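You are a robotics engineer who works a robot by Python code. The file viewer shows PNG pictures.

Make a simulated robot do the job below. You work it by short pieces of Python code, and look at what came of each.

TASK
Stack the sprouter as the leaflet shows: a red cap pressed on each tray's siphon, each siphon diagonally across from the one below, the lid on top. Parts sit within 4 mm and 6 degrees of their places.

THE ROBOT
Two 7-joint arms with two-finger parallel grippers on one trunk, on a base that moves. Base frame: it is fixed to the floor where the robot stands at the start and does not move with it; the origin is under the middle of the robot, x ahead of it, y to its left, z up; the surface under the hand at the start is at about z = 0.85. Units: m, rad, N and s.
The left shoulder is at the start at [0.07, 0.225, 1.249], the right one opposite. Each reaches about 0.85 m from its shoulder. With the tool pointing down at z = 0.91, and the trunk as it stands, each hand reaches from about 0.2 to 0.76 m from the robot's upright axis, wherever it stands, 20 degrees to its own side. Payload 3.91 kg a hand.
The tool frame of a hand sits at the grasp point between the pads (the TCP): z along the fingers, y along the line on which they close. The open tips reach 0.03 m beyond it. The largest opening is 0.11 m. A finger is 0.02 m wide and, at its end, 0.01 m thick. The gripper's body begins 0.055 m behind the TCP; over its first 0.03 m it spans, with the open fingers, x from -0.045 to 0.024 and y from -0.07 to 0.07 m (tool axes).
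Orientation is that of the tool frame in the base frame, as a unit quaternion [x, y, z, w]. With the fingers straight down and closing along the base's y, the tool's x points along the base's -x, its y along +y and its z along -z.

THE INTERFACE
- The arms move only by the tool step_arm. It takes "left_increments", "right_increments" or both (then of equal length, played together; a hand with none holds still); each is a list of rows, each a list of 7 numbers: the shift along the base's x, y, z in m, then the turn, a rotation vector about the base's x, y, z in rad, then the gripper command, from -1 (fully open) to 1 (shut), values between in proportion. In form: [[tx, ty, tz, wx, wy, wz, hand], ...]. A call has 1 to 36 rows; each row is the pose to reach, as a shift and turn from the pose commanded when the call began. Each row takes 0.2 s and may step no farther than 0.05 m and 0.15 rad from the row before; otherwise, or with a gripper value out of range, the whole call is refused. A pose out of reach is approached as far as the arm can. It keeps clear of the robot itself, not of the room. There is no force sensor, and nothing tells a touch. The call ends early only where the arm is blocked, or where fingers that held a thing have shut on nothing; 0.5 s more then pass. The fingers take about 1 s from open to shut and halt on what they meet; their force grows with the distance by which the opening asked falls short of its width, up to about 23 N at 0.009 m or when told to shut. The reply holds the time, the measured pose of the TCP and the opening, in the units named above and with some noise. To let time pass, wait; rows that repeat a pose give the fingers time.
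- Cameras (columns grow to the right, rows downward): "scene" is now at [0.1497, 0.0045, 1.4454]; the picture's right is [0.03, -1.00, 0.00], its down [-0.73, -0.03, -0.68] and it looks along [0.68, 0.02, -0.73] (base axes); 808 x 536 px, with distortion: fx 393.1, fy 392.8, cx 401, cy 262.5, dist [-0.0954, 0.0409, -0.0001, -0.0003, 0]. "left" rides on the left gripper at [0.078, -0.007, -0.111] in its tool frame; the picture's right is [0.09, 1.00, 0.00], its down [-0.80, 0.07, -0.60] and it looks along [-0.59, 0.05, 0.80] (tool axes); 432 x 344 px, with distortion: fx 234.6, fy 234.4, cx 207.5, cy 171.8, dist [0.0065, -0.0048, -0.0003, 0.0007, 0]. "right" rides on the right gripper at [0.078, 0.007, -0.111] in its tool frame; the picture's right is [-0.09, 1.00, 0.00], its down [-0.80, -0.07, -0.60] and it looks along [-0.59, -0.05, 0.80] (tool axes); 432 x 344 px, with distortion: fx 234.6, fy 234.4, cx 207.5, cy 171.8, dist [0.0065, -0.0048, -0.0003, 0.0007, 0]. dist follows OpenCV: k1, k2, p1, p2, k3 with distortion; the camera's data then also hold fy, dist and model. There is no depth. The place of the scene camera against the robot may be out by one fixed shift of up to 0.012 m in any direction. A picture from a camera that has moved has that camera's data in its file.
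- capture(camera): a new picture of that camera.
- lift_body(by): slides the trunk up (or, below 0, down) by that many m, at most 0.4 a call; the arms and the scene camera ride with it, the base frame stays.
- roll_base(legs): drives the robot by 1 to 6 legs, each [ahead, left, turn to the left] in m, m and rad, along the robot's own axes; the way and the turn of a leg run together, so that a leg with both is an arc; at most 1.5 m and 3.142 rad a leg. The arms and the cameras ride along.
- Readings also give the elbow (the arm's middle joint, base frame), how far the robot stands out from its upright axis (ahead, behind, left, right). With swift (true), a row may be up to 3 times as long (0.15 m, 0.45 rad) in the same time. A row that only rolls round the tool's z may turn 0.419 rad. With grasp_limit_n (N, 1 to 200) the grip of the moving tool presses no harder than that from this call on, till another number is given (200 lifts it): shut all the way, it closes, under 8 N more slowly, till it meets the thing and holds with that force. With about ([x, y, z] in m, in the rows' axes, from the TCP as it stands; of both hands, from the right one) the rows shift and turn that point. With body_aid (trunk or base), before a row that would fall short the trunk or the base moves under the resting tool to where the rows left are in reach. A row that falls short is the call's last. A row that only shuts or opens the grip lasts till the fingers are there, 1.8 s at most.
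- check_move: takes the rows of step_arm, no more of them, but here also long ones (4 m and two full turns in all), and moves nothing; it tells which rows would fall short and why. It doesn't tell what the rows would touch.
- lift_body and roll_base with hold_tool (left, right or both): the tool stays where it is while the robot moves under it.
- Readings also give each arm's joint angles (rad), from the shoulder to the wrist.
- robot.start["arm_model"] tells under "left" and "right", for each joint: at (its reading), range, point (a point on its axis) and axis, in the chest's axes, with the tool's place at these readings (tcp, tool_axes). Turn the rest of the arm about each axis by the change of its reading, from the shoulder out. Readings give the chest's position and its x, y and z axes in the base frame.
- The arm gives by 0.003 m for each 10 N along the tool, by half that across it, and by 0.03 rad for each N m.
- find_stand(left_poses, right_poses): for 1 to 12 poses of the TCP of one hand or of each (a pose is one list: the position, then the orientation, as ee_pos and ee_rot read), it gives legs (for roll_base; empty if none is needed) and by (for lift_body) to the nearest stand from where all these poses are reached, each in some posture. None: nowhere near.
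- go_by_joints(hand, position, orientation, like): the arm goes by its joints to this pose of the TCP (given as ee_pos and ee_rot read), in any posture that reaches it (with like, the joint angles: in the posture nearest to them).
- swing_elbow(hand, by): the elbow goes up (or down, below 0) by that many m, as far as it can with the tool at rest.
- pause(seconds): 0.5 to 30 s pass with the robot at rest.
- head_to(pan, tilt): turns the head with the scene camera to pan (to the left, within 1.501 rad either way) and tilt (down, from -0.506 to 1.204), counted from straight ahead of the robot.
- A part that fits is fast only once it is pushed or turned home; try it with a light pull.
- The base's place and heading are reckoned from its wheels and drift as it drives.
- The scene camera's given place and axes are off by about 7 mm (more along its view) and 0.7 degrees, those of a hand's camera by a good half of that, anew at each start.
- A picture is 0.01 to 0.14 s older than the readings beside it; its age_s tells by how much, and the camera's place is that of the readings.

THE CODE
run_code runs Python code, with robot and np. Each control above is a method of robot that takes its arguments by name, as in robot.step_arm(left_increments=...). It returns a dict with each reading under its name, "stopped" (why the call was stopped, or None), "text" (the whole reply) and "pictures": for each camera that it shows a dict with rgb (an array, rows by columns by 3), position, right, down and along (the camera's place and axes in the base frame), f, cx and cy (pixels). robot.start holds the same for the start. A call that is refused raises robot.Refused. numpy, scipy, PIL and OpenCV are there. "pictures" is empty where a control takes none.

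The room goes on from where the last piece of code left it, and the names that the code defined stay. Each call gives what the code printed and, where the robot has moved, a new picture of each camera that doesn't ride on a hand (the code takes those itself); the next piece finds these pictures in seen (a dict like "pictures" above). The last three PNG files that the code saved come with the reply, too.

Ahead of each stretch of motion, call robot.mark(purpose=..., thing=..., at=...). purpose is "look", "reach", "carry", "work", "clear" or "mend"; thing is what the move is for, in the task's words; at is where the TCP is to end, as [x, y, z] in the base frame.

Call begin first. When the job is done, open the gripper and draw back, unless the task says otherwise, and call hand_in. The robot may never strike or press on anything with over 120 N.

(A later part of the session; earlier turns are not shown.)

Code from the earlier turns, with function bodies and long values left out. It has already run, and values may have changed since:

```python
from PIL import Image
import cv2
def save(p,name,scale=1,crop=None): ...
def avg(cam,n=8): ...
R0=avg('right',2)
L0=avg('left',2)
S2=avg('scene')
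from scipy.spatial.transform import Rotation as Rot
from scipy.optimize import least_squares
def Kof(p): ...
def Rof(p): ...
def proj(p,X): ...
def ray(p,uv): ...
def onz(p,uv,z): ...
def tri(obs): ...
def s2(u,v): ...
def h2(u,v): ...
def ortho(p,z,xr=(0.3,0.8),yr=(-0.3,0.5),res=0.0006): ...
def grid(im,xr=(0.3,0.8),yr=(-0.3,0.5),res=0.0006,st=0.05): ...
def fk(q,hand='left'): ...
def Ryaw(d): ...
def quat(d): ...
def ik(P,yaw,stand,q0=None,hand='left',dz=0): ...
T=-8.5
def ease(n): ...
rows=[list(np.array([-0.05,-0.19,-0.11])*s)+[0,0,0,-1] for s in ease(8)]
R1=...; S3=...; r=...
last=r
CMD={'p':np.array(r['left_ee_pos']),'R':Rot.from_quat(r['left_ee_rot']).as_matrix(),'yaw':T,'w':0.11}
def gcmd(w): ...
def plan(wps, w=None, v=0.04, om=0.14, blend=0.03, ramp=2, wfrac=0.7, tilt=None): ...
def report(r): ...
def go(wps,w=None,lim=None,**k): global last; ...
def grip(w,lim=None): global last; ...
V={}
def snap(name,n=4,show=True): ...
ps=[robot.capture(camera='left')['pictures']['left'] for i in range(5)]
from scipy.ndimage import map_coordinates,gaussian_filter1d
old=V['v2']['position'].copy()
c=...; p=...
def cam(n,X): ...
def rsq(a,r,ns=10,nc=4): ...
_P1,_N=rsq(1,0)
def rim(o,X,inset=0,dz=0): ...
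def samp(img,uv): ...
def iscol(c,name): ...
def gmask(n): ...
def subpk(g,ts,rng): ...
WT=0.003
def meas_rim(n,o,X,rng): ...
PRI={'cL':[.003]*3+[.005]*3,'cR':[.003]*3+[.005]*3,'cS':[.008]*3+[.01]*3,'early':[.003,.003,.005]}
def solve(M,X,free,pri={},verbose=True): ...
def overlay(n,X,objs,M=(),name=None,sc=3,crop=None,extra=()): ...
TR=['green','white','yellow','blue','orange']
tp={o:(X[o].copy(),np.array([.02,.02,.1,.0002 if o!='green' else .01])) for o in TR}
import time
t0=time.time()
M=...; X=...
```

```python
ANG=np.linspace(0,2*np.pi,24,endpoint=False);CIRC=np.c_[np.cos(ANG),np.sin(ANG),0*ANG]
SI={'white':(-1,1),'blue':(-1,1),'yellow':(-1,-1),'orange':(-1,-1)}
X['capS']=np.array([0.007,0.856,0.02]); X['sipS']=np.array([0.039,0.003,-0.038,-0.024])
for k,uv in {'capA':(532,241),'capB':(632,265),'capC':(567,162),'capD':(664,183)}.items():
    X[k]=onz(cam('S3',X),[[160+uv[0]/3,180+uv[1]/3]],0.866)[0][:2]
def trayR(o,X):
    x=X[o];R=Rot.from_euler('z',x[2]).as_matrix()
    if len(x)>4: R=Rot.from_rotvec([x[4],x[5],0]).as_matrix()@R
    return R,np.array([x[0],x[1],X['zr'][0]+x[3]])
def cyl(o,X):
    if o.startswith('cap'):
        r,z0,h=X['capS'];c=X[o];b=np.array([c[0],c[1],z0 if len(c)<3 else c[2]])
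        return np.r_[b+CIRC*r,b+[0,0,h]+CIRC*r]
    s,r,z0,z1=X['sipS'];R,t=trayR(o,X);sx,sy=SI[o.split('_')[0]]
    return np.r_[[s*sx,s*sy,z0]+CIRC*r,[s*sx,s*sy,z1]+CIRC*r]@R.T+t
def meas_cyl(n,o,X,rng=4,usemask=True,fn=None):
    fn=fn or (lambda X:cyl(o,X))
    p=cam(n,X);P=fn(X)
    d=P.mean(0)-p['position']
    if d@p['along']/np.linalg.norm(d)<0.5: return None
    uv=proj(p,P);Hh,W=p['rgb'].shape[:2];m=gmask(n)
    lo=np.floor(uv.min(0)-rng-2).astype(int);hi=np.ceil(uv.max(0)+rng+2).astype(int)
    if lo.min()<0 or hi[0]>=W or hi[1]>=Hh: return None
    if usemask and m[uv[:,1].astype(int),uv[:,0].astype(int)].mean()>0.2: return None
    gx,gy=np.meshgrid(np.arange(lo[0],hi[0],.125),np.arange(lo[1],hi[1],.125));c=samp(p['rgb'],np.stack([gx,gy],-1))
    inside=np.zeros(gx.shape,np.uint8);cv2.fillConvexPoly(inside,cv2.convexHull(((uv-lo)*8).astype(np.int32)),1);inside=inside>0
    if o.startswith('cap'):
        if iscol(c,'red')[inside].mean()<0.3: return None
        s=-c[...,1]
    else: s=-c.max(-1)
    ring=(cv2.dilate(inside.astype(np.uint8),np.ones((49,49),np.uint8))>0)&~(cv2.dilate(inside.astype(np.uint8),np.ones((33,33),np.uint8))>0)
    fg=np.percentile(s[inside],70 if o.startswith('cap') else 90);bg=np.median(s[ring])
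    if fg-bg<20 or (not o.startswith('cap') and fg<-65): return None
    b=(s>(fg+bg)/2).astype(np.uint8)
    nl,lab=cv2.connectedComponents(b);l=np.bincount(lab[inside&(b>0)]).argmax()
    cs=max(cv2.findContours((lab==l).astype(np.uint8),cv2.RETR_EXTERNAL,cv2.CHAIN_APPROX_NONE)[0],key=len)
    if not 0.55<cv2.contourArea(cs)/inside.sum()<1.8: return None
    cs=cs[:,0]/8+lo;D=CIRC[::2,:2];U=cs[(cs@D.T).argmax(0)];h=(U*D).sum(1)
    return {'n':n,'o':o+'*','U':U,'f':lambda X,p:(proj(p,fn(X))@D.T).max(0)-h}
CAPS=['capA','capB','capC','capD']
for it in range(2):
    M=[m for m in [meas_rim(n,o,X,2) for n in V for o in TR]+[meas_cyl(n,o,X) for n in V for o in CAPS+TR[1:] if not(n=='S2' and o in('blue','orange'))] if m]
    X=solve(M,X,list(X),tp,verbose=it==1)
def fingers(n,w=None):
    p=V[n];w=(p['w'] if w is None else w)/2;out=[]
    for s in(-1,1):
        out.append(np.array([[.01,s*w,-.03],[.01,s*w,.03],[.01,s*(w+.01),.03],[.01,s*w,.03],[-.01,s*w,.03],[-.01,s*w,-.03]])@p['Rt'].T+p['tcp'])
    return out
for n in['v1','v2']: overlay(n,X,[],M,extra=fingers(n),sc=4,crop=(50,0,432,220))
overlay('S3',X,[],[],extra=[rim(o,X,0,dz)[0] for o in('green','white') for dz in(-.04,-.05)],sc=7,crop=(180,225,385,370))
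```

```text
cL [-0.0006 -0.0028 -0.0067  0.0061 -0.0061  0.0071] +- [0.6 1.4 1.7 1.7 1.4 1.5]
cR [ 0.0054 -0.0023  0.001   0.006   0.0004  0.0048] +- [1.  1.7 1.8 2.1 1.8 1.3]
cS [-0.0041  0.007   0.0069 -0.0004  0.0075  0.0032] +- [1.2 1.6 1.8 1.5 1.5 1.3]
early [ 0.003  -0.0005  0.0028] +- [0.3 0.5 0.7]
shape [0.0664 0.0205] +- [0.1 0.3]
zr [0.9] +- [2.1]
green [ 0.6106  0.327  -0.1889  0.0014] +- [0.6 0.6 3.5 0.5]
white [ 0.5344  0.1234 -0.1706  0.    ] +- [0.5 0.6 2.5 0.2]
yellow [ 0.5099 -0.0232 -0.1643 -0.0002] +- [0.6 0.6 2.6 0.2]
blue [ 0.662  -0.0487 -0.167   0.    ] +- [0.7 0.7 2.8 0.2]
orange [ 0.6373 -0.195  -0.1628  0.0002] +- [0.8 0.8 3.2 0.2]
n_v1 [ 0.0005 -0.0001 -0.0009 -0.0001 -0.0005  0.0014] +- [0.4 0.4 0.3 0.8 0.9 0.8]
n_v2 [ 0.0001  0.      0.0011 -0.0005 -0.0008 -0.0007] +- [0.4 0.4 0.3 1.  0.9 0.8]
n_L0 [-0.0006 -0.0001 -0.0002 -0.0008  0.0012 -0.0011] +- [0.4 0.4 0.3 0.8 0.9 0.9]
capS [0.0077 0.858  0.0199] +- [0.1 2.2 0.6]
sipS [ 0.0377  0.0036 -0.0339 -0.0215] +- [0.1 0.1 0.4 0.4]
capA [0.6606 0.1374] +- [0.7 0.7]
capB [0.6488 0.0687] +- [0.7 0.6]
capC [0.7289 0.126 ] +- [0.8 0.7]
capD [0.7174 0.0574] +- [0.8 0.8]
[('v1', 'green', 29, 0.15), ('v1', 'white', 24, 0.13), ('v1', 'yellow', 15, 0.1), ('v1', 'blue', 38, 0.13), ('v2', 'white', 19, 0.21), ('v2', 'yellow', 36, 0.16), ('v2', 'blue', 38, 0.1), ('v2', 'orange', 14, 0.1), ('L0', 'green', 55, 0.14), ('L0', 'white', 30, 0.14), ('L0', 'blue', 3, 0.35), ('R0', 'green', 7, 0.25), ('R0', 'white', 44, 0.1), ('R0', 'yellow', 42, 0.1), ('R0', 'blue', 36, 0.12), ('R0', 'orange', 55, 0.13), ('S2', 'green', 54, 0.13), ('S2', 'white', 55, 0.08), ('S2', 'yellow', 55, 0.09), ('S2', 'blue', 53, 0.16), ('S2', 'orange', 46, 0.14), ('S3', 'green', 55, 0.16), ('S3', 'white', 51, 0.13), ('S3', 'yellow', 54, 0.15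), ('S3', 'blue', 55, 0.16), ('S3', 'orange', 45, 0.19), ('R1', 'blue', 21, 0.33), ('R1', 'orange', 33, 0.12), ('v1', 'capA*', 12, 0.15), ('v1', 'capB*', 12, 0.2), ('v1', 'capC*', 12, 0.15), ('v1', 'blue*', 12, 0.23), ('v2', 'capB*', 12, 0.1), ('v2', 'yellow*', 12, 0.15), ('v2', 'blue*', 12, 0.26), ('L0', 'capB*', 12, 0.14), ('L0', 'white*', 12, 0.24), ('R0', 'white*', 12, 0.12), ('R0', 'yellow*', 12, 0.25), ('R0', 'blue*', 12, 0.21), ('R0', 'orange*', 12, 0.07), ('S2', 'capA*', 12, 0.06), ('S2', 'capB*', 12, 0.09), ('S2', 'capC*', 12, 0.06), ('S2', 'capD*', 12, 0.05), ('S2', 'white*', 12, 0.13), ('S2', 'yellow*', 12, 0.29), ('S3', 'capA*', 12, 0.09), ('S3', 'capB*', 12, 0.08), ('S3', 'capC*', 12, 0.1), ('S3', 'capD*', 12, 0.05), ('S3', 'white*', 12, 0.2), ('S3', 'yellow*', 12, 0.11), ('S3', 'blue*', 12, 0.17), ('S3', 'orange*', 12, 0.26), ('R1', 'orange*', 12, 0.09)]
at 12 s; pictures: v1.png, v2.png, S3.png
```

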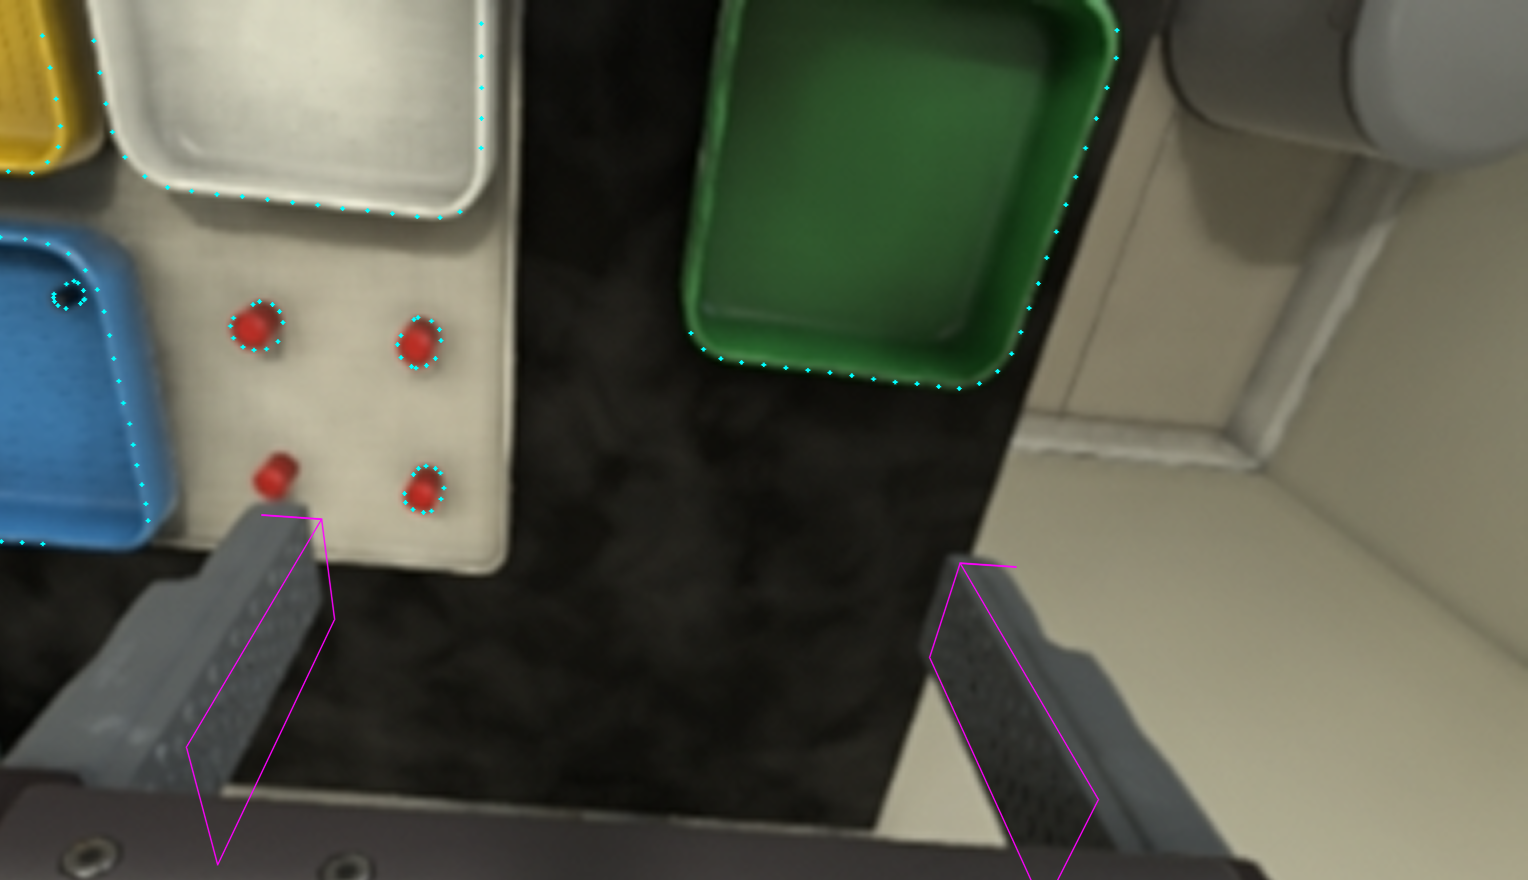

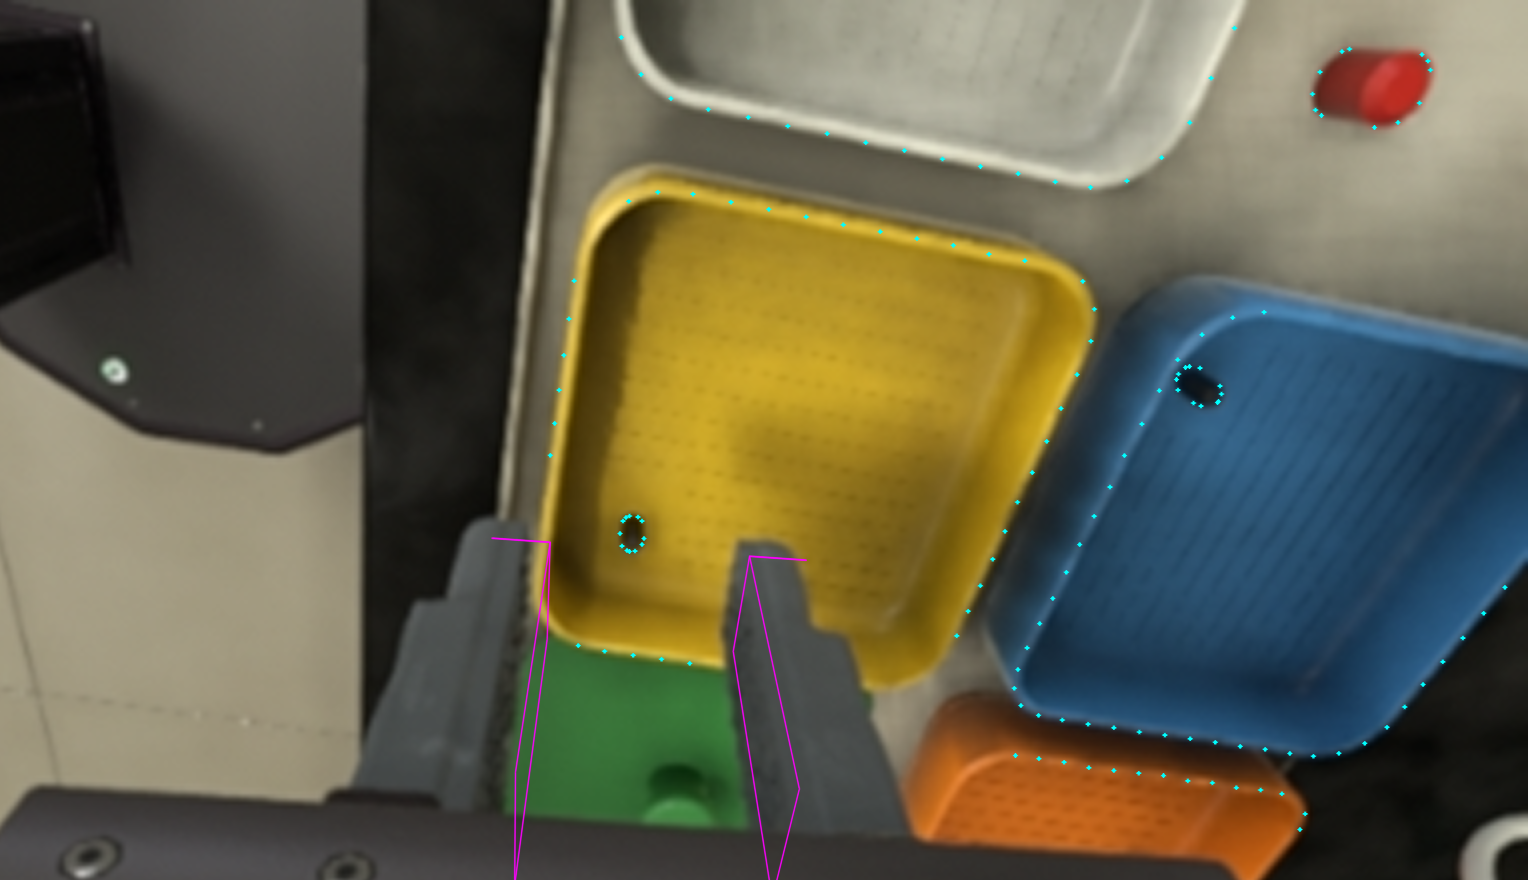

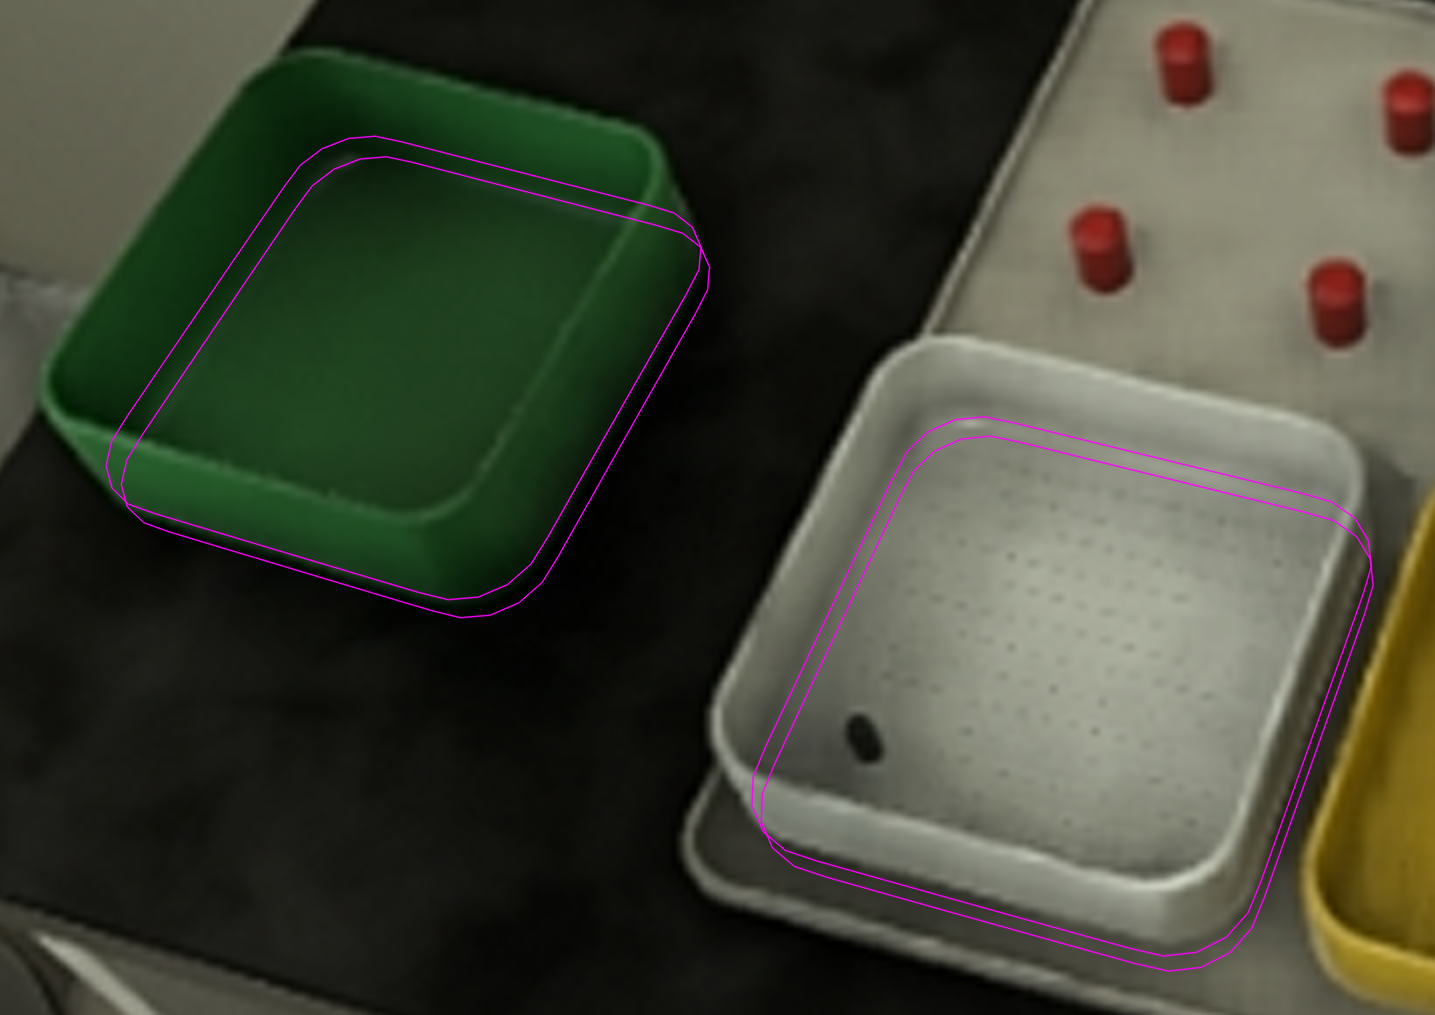

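```python
MP=np.array([0.0783,-0.00685,-0.111]);MR=Rof({'right':[.0872,.9962,0],'down':[-.801,.0701,-.5945],'along':[-.5922,.0518,.8041]})
def camT(X):
    c=X['cL'];q=dict(V['v1']);q['position']=MP+MR@c[:3];q['right'],q['down'],q['along']=(MR@Rot.from_rotvec(c[3:]).as_matrix()).T;return q
def tool(n,X):
    Y=dict(X);Y['cL']=np.zeros(6);p=cam(n,Y);R=Rof(p)@MR.T;return p['position']-R@MP,R
FU=(np.array([[305,505],[321,598],[948,555],[921,650],[527,522],[738,540],[724,635]])+.5)/4-.5+[50,0]
FP=np.array([[.01,-.0555,.03],[-.01,-.0555,.03],[.01,.0555,.03],[-.01,.0555,.03],[.01,-.018,.03],[.01,.018,.03],[-.01,.018,.03]])
MF={'n':'v1','o':'fingers','U':FU,'f':lambda X,p:((proj(camT(X),FP)-FU)*[1,0.5]).ravel()}
NP=np.array([.001]*3+[.002]*3)
for n in['v1','v2','L0']: tp['n_'+n]=(np.zeros(6),NP)
X['cL'][0]+=0.002
M0=M+[MF]
X=solve(M0,X,list(X),tp,verbose=False);X=solve(M0,X,list(X),tp,verbose=False)
for k in X: print(k,X[k])
print(MF['f'](X,None))
def wall(o,side,dz=0.008):
    R,t=trayR(o,X);return t+R@np.array([side[0],side[1],0])*(X['shape'][0]-0.0015)+[0,0,dz]
G=wall('yellow',(-1,0));gy=np.degrees(X['yellow'][2])-90;print(G,gy)
robot.mark(purpose='reach',thing='yellow tray',at=list(G))
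go([(G+[0,0,0.045],gy),(G,gy)],v=0.03)
snap('v3');print(tool('v3',X))
overlay('v3',X,['yellow'])
```

```text
cL [ 0.0016 -0.0005 -0.0069  0.0065 -0.0078  0.0052]
cR [ 0.0062 -0.      0.0003  0.0058  0.0004  0.0046]
cS [-0.0046  0.004   0.0069 -0.0011  0.0083  0.0024]
early [ 0.0032 -0.0009  0.0027]
shape [0.0663 0.0205]
zr [0.9024]
green [ 0.6119  0.3264 -0.1878  0.0008]
white [ 0.5359  0.1233 -0.1697 -0.0001]
yellow [ 0.5115 -0.0231 -0.1638 -0.0001]
blue [ 0.6634 -0.0487 -0.1671 -0.    ]
orange [ 0.6387 -0.1948 -0.1625  0.0002]
n_v1 [ 0.0008 -0.0013 -0.0015 -0.0007  0.0005  0.0009]
n_v2 [-0.      0.0014  0.0024  0.0003 -0.001  -0.0015]
n_L0 [-0.0008 -0.0011 -0.0007 -0.0023  0.0009 -0.002 ]
capS [0.0077 0.8605 0.0199]
sipS [ 0.0377  0.0036 -0.0338 -0.0215]
capA [0.6617 0.1372]
capB [0.6501 0.0687]
capC [0.7298 0.1258]
capD [0.7184 0.0573]
[ 0.4004  0.2596 -0.1477  1.2725  0.7896 -0.1424  0.0582 -0.1119  0.3944  0.1647 -0.1348 -0.1903 -0.5537  0.0727]
[ 0.4476 -0.0126  0.9103] -99.38323861479549
t 14.6 stop None pos [ 0.447  -0.0121  0.9113] err mm [-0.6  0.5  1. ] rot [0.    0.003 0.001] w 0.0347 q [1.693, 0.337, -2.218, 1.986, -0.963, -0.126, 1.553]
Traceback (most recent call last):
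  File "code11", line 22, in <module>
    snap('v3');print(tool('v3',X))
                     ~~~~^^^^^^^^
  File "code11", line 6, in tool
    Y=dict(X);Y['cL']=np.zeros(6);p=cam(n,Y);R=Rof(p)@MR.T;return p['position']-R@MP,R
                                    ~~~^^^^^
  File "code9", line 10, in cam
    p=V[n];c=X['c'+p['cam']];R=Rof(p);pos=p['position']+R@c[:3];R=R@Rot.from_rotvec(c[3:]).as_matrix()
                   ~^^^^^^^
KeyError: 'cam'
at 15 s; pictures: scene, v3.png
```

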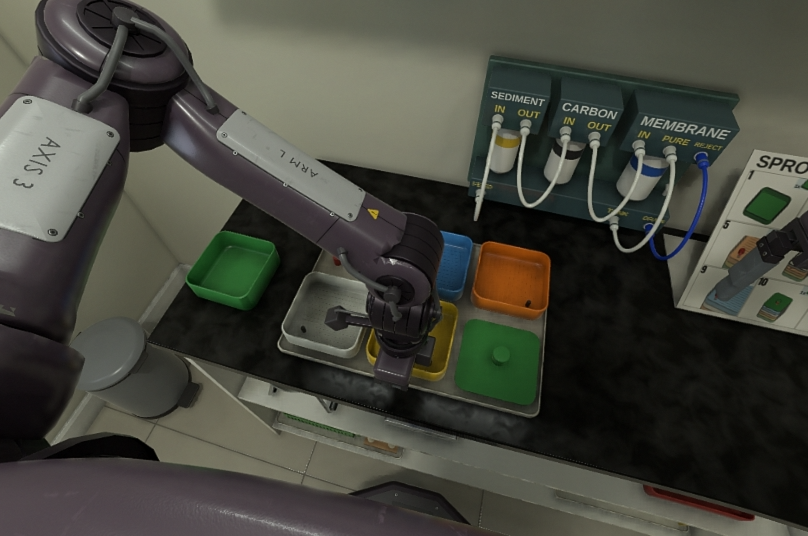

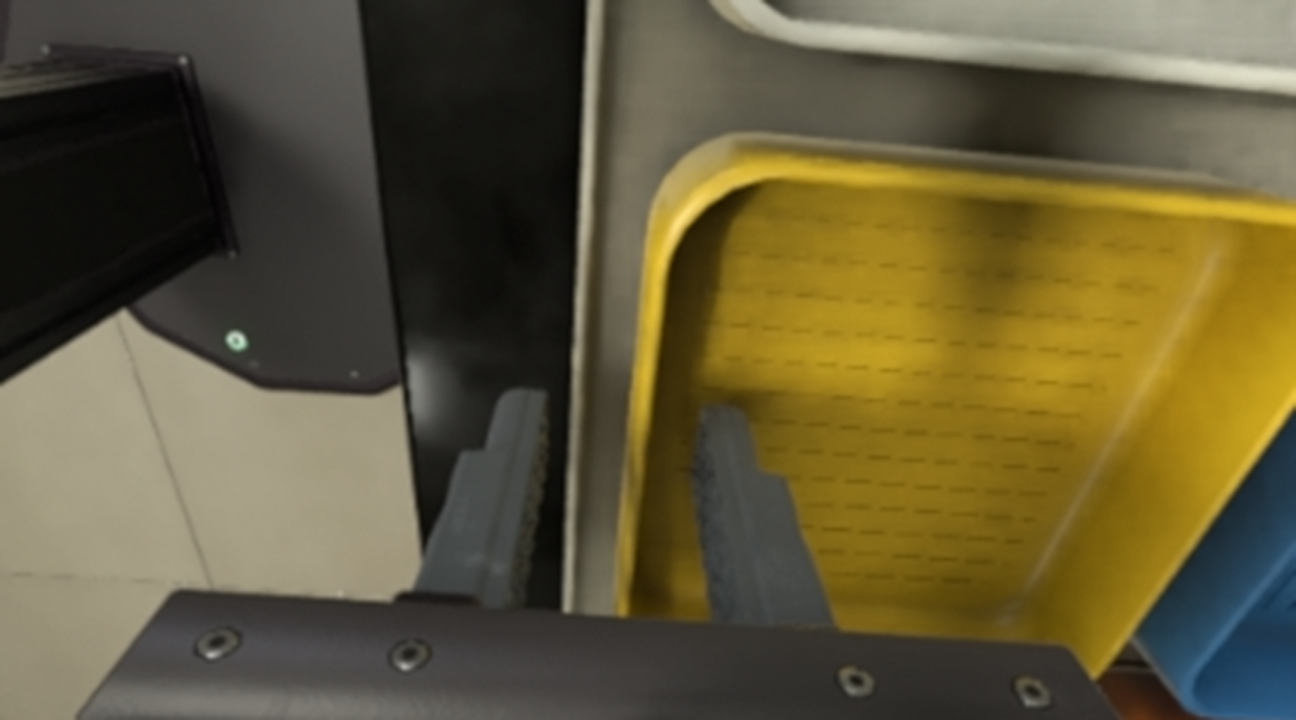

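```python
_snap=snap
def snap(name,n=3,show=True):
    p=_snap(name,n,show);p['cam']='L';X['n_'+name]=np.zeros(6);tp['n_'+name]=(np.zeros(6),NP);return p
p=snap('v3',show=False)
print(p['Rt'].T@(p['position']-p['tcp']),(p['Rt'].T@Rof(p)).T.ravel())
for rng in(5,2):
    Mn=[m for m in [meas_rim('v3',o,X,rng) for o in TR] if m]
    X=solve(M0+Mn,X,list(X),tp,verbose=False)
M0+=Mn
for k in X: print(k,X[k])
def rel(n,o):
    t,R=tool(n,X);Ro,to=trayR(o,X);return R.T@(to-t),R.T@Ro
print(rel('v3','yellow'),tool('v3',X)[0]-CMD['p'])
overlay('v3',X,['yellow'],Mn)
```

```text
[ 0.0795 -0.0087 -0.1128] [ 0.0875  0.9962 -0.0018 -0.8006  0.0693 -0.5951 -0.5927  0.0535  0.8036]
cL [ 0.0015 -0.0005 -0.0069  0.0064 -0.0069  0.0053]
cR [0.0056 0.     0.0012 0.0056 0.0008 0.0044]
cS [-0.0037  0.0045  0.0073 -0.0006  0.0076  0.0021]
early [ 0.003  -0.001   0.0029]
shape [0.0663 0.0206]
zr [0.9016]
green [ 0.6122  0.3264 -0.1872  0.001 ]
white [ 0.5363  0.1229 -0.1678 -0.0001]
yellow [ 0.5119 -0.0236 -0.1634 -0.0002]
blue [ 0.664  -0.0491 -0.1664  0.    ]
orange [ 0.6393 -0.1952 -0.1621  0.0002]
n_v1 [ 0.001  -0.0015 -0.0019 -0.0011  0.0003  0.0012]
n_v2 [ 0.0004  0.0009  0.0017  0.0005 -0.0007 -0.0012]
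n_L0 [-0.0005 -0.0012 -0.001  -0.0025  0.0009 -0.0018]
capS [0.0077 0.8596 0.0199]
sipS [ 0.0377  0.0036 -0.0338 -0.0215]
capA [0.6622 0.137 ]
capB [0.6506 0.0684]
capC [0.7303 0.1256]
capD [0.719  0.0571]
n_v3 [-0.0009  0.0009  0.0014 -0.0003 -0.0005 -0.0011]
(array([-0.0026,  0.0686,  0.0132]), array([[ 0.0002,  1.    , -0.0011],
       [ 1.    , -0.0002, -0.0005],
       [-0.0005, -0.0011, -1.    ]])) [-0.0029  0.0027  0.0044]
at 15 s; pictures: v3.png
```

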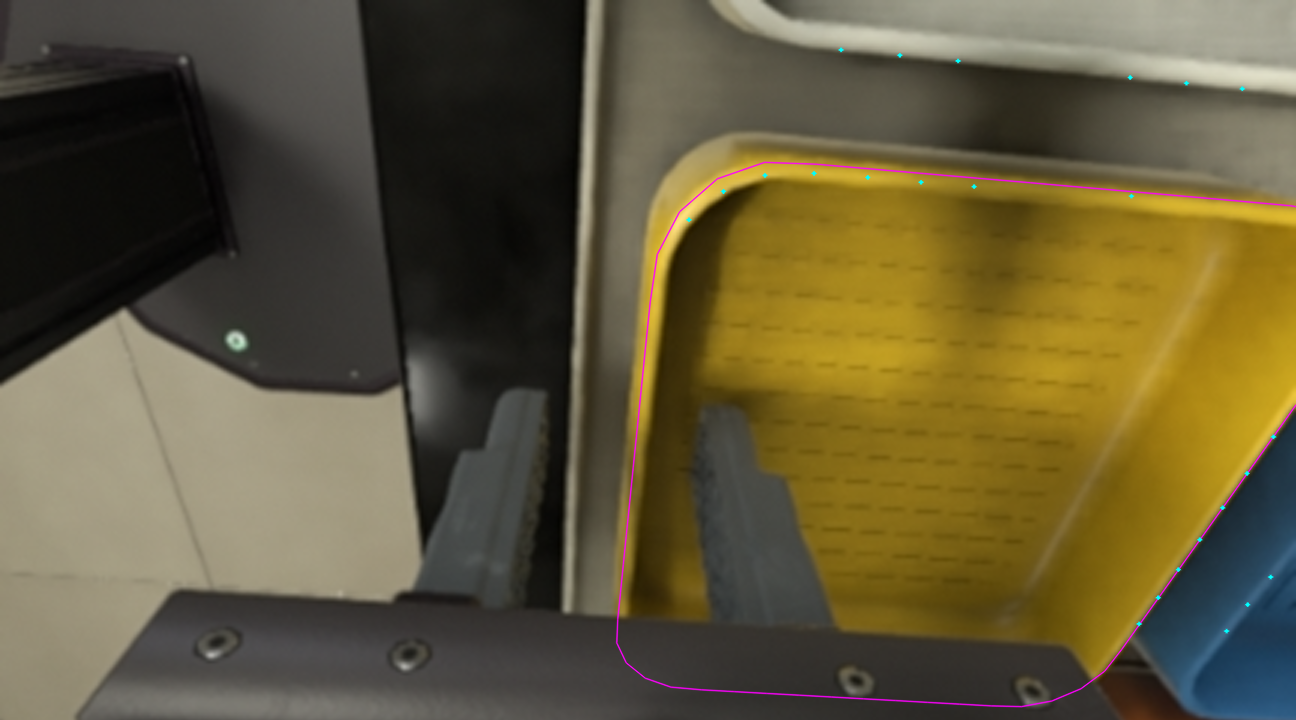

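```python
G=CMD['p']+CMD['R']@np.array([-0.002,0.0035,0.005])
robot.mark(purpose='reach',thing='yellow tray',at=list(G))
go([(G,gy)],w=0.022,ramp=0)
grip(0)
snap('v4',show=False)
robot.mark(purpose='carry',thing='yellow tray',at=[0.60,0.263,0.948])
go([(G+[0,0,0.075],gy)],v=0.03)
snap('v5',show=False)
overlay('v4',X,['yellow']);overlay('v5',X,['white'])
print(last['text'])
```

```text
t 15.3 stop None pos [ 0.4495 -0.0149  0.906 ] err mm [-1.2  0.2  0.7] rot [-0.008  0.004 -0.003] w 0.0218 q [1.681, 0.333, -2.222, 1.967, -0.951, -0.127, 1.538]
t 16.4 stop None pos [ 0.45   -0.0148  0.9057] err mm [-0.7  0.3  0.4] rot [-0.007  0.005 -0.002] w 0.0022 q [1.681, 0.333, -2.222, 1.963, -0.951, -0.126, 1.538]
t 17.9 stop stopped in row 5 (left hand): the held thing left the tool; the commanded pose is now the measured one pos [ 0.4494 -0.0142  0.9794] err mm [-1.3  0.9 -0.9] rot [-0.003 -0.003 -0.002] w 0.0002 q [1.84, 0.396, -2.117, 2.1, -1.065, -0.005, 1.616]
t: 17.9
left_ee_pos: [0.4494, -0.0142, 0.9794]
left_ee_rot: [0.763, 0.646, 0.0, 0.002]
left_gripper_width: 0.0002
left_joint angles: [1.84, 0.396, -2.117, 2.1, -1.065, -0.005, 1.616]
left_elbow: [0.476, 0.2384, 1.3834]
right_ee_pos: [0.4689, -0.4307, 1.1616]
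right_ee_rot: [0.072, 0.997, 0.0, -0.001]
right_gripper_width: 0.1101
right_joint angles: [2.608, 0.983, -2.527, 1.939, -1.374, 0.459, 2.313]
right_elbow: [0.1913, -0.5233, 1.463]
left joints allow a turn about the tool's z of: [4.712, -1.396]
trunk travel left (down, up): [-0.814, 0.126]
robot x, y, heading: [0.0843, -0.0336, -0.148]
stands out: [0.489, 0.265, 0.396, 0.55]
chest position: [0.0924, -0.0359, 1.3184]
chest axes: [[0.9894, -0.1453, -0.0037], [0.1453, 0.9894, 0.001], [0.0035, -0.0015, 1.0]]
head pan, tilt: [0.251, 0.949]
stopped in row 5 (left hand): the held thing left the tool; the commanded pose is now the measured one
Traceback (most recent call last):
  File "code13", line 8, in <module>
    go([(G+[0,0,0.075],gy)],v=0.03)
    ~~^^^^^^^^^^^^^^^^^^^^^^^^^^^^^
  File "code8", line 46, in go
    if last['stopped']: print(last['text']);raise RuntimeError('stopped')
                                            ^^^^^^^^^^^^^^^^^^^^^^^^^^^^^
RuntimeError: stopped
at 18 s; pictures: scene
```

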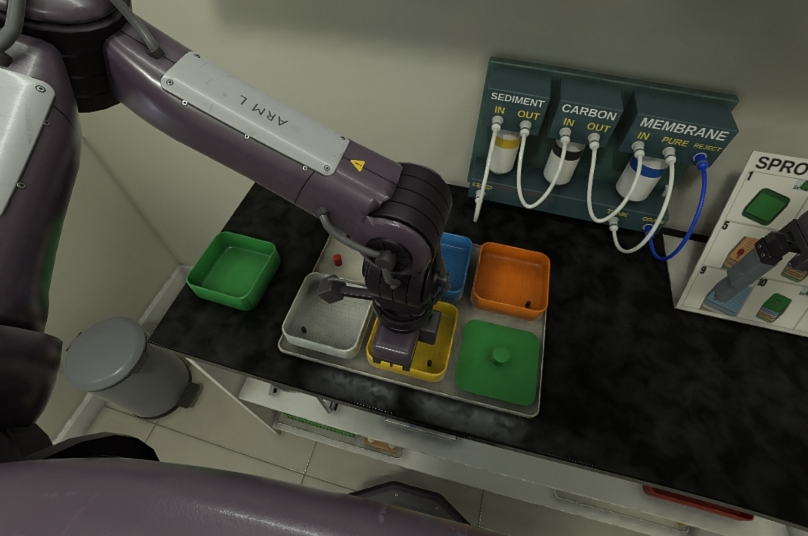

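```python
CMD['p']=np.array(last['left_ee_pos']);CMD['R']=Rot.from_quat(last['left_ee_rot']).as_matrix()
snap('v5',show=False)
overlay('v4',X,['yellow']);overlay('v5',X,['white','yellow','blue'])
def snapS(name):
    p=avg('scene',3);p['cam']='S';V[name]=p;X['n_'+name]=np.zeros(6);tp['n_'+name]=(np.zeros(6),NP*0.7);return p
snapS('S4');overlay('S4',X,['yellow'],sc=8,crop=(330,280,490,410))
```

```text
at 18 s; pictures: v4.png, v5.png, S4.png
```

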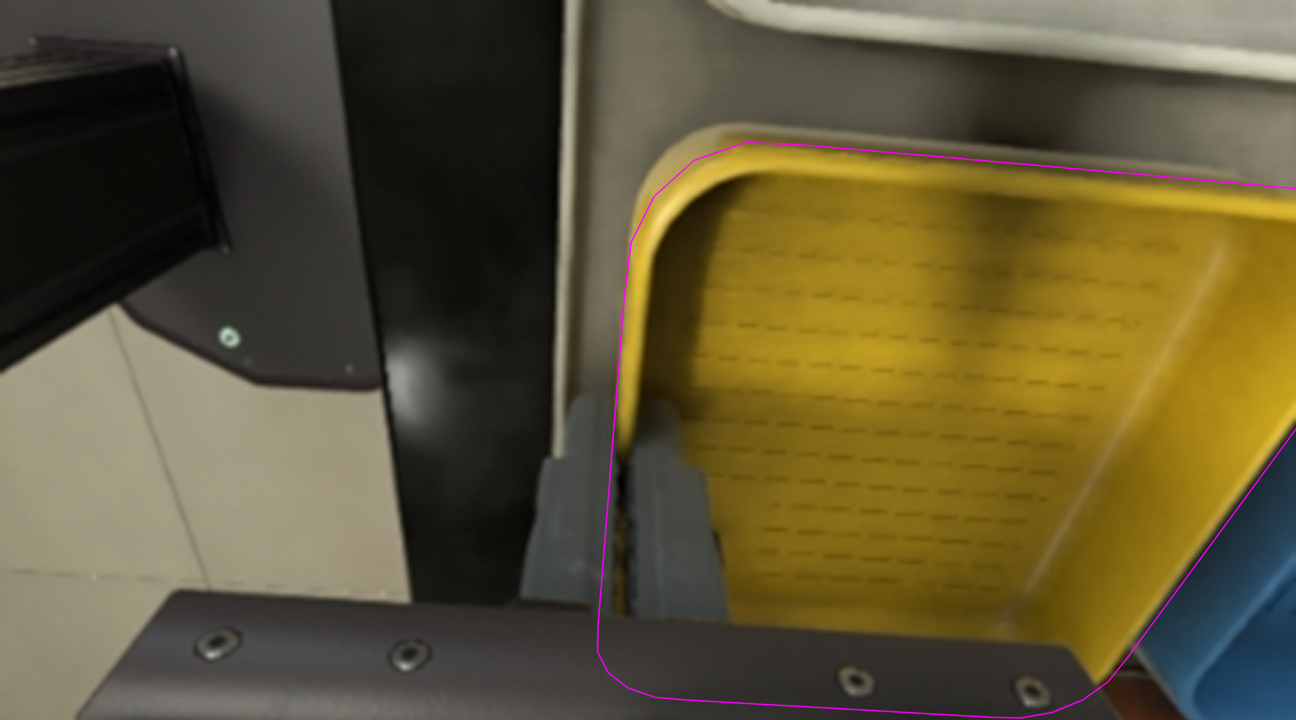

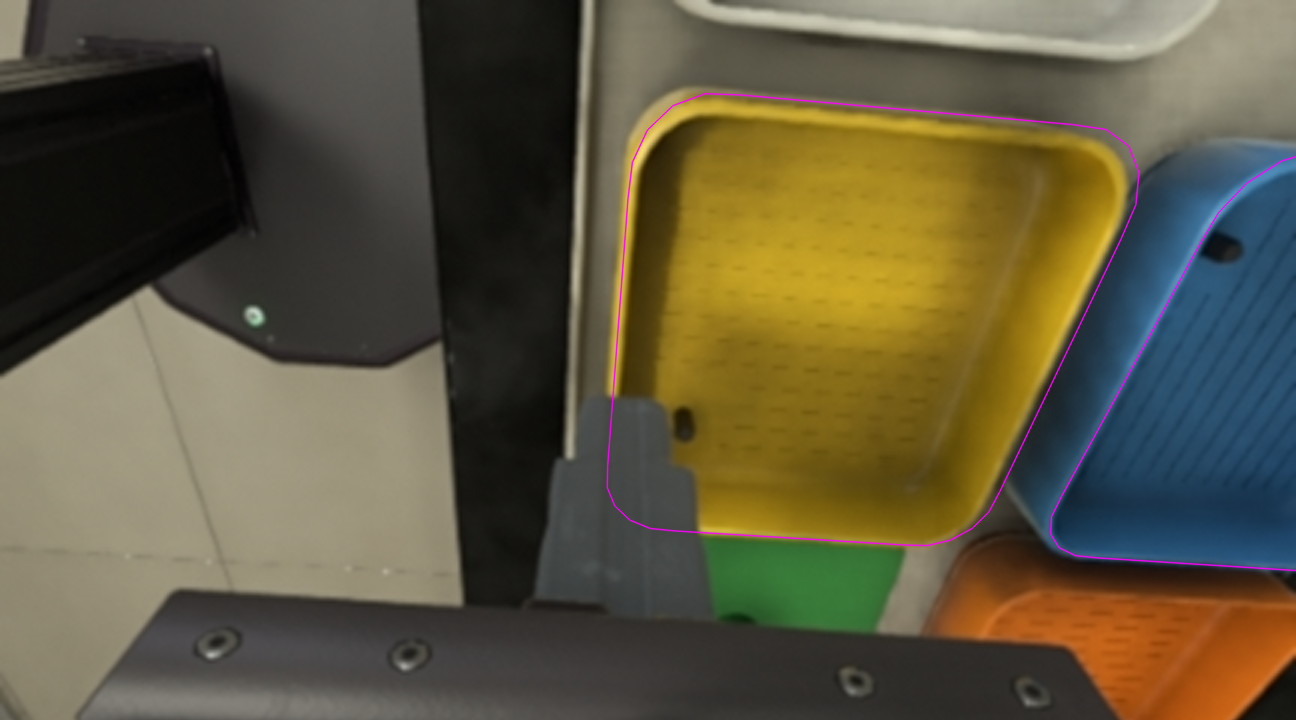

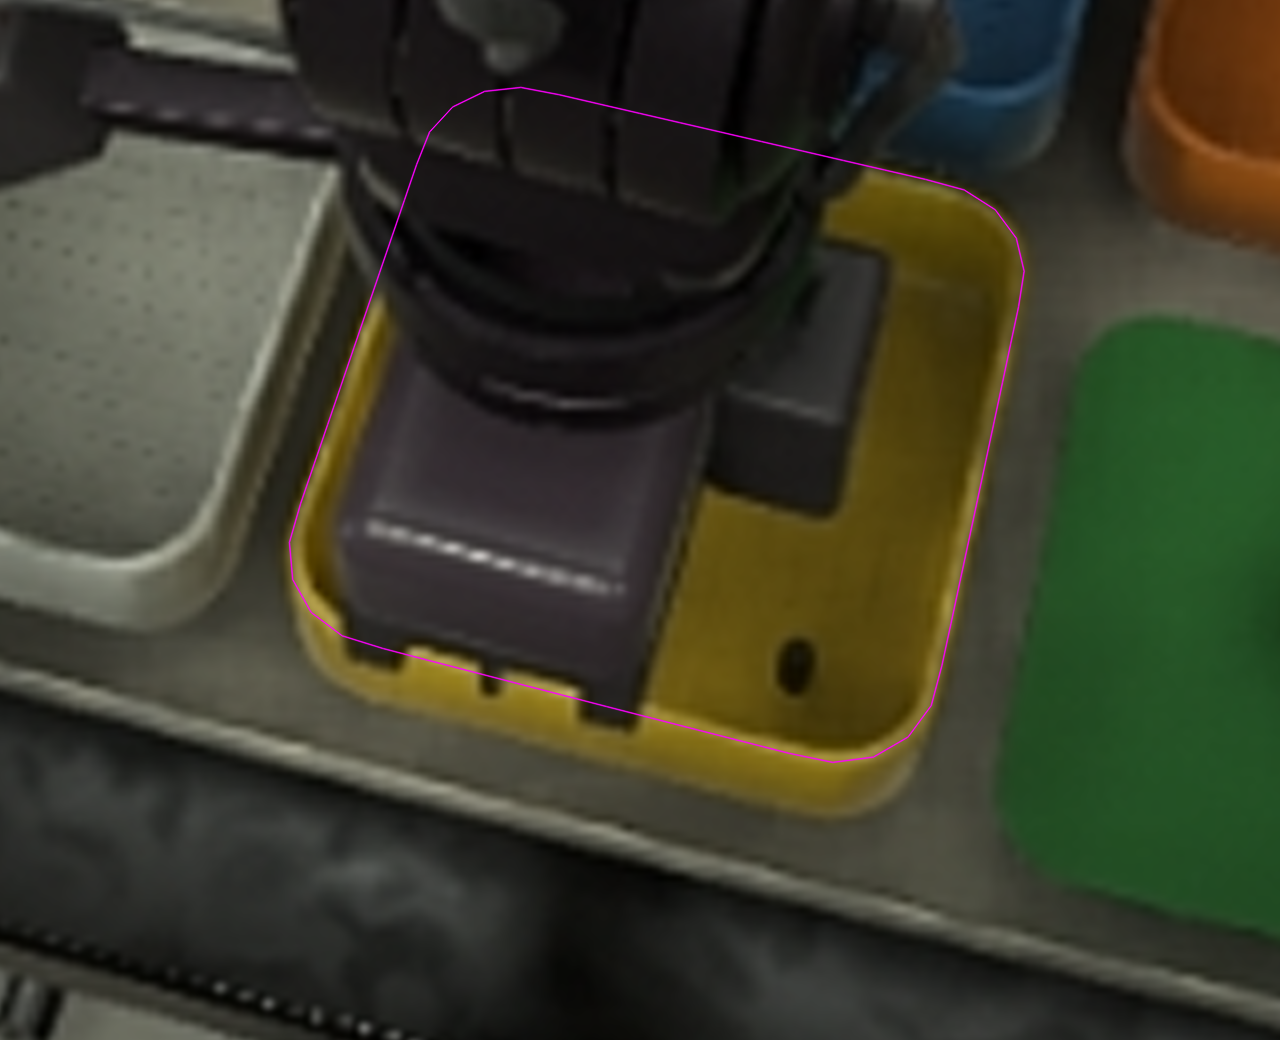

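```python
def newobj(o,x,sd):
    X[o]=np.array(x,float);tp[o]=(X[o].copy(),np.array(sd,float))
def fitview(ns,rims,cyls,free,rngs=(6,3,2),verbose=True):
    global X
    for rng in rngs:
        Mn=[m for m in [meas_rim(n,o,X,rng) for n in ns for o in rims]+[meas_cyl(n,o,X) for n in ns for o in cyls] if m]
        X=solve(Mn,X,free,tp,verbose=verbose and rng==rngs[-1])
    return Mn
newobj('yellow_b',X['yellow'],[.01,.01,.1,.0002])
Mn=fitview(['v5'],['yellow_b','white','blue','orange'],['yellow_b','blue'],['yellow_b','n_v5'])
M0+=Mn
off=np.array([-0.0029,0.0027,0.0044])
G=wall('yellow_b',(-1,0),0.002)-off;gy=np.degrees(X['yellow_b'][2])-90;print(G,gy)
robot.mark(purpose='mend',thing='yellow tray',at=list(G))
go([(G+[0,0,0.045],gy)],w=0.028,v=0.02)
go([(G,gy)],v=0.025)
snap('v6',show=False)
Mn=fitview(['v6'],['yellow_b','white','blue'],[],['n_v6'])
print(rel('v6','yellow_b'));overlay('v6',X,['yellow_b'],Mn)
```

```text
yellow_b [ 0.511  -0.0236 -0.1727 -0.0003] +- [0.3 0.3 4.8 0.2]
n_v5 [ 0.0006  0.0022  0.0019 -0.0005 -0.0003 -0.0001] +- [0.4 0.3 0.5 1.6 1.6 1.1]
[('v5', 'yellow_b', 24, 0.11), ('v5', 'white', 13, 0.19), ('v5', 'blue', 26, 0.12), ('v5', 'orange', 14, 0.1), ('v5', 'blue*', 12, 0.8)]
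[ 0.4501 -0.0151  0.8989] -99.89212439085784
t 18.9 stop None pos [ 0.4499 -0.0147  0.9438] err mm [-0.2  0.4 -0.1] rot [ 0.     0.    -0.004] w 0.0281 q [1.754, 0.365, -2.162, 2.033, -1.021, -0.072, 1.567]
t 20.1 stop None pos [ 0.4504 -0.0148  0.9005] err mm [0.3 0.3 1.6] rot [ 0.     0.    -0.002] w 0.0281 q [1.658, 0.321, -2.229, 1.941, -0.946, -0.14, 1.518]
n_v6 [ 0.0015  0.0022  0.0024  0.0001 -0.0016  0.0007] +- [0.7 0.3 0.6 1.9 1.9 1.6]
[('v6', 'yellow_b', 11, 0.19), ('v6', 'white', 6, 0.13), ('v6', 'blue', 1, 0.41)]
(array([0.0001, 0.062 , 0.0013]), array([[ 0.0014,  1.    , -0.0023],
       [ 1.    , -0.0014,  0.0008],
       [ 0.0008, -0.0023, -1.    ]]))
at 20 s; pictures: scene, v6.png
```

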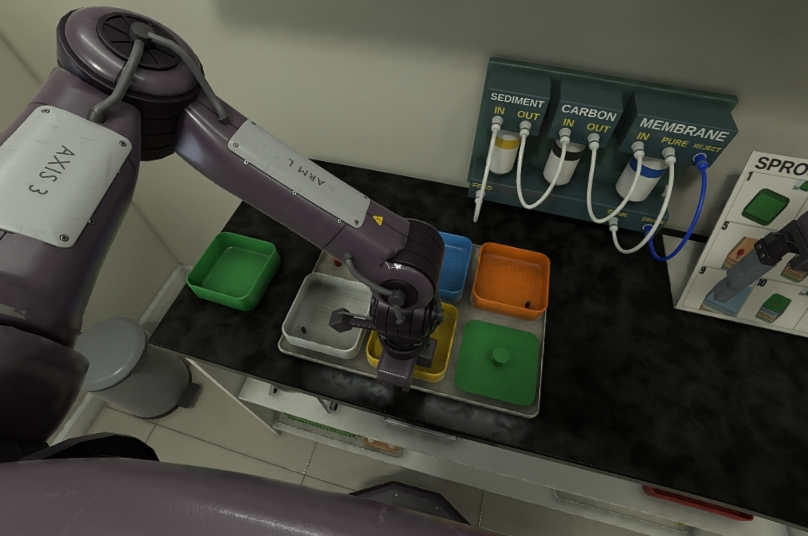

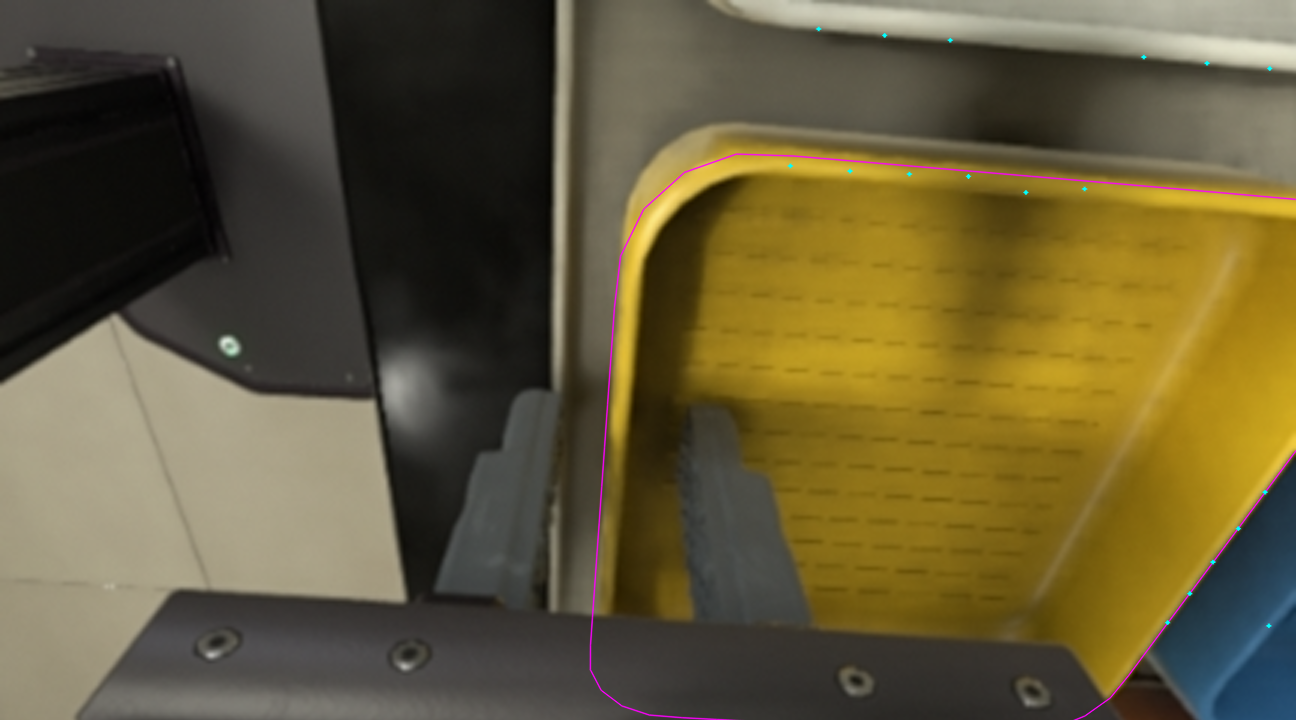

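```python
robot.mark(purpose='mend',thing='yellow tray',at=list(G+[0,0,0.012]))
grip(0,lim=200)
snap('v7')
go([(G+[0,0,0.012],gy)],v=0.004,ramp=1)
snap('v8')
```

```text
t 20.8 stop None pos [ 0.4503 -0.0149  0.9009] err mm [0.2 0.2 2. ] rot [-0.001  0.002 -0.002] w 0.0026 q [1.658, 0.321, -2.227, 1.941, -0.948, -0.138, 1.52]
t 22.3 stop None pos [ 0.4507 -0.0152  0.9133] err mm [ 0.6 -0.1  2.4] rot [-0.001  0.004 -0.002] w 0.0025 q [1.682, 0.333, -2.208, 1.963, -0.97, -0.119, 1.531]
at 22 s; pictures: scene, v7.png, v8.png
```

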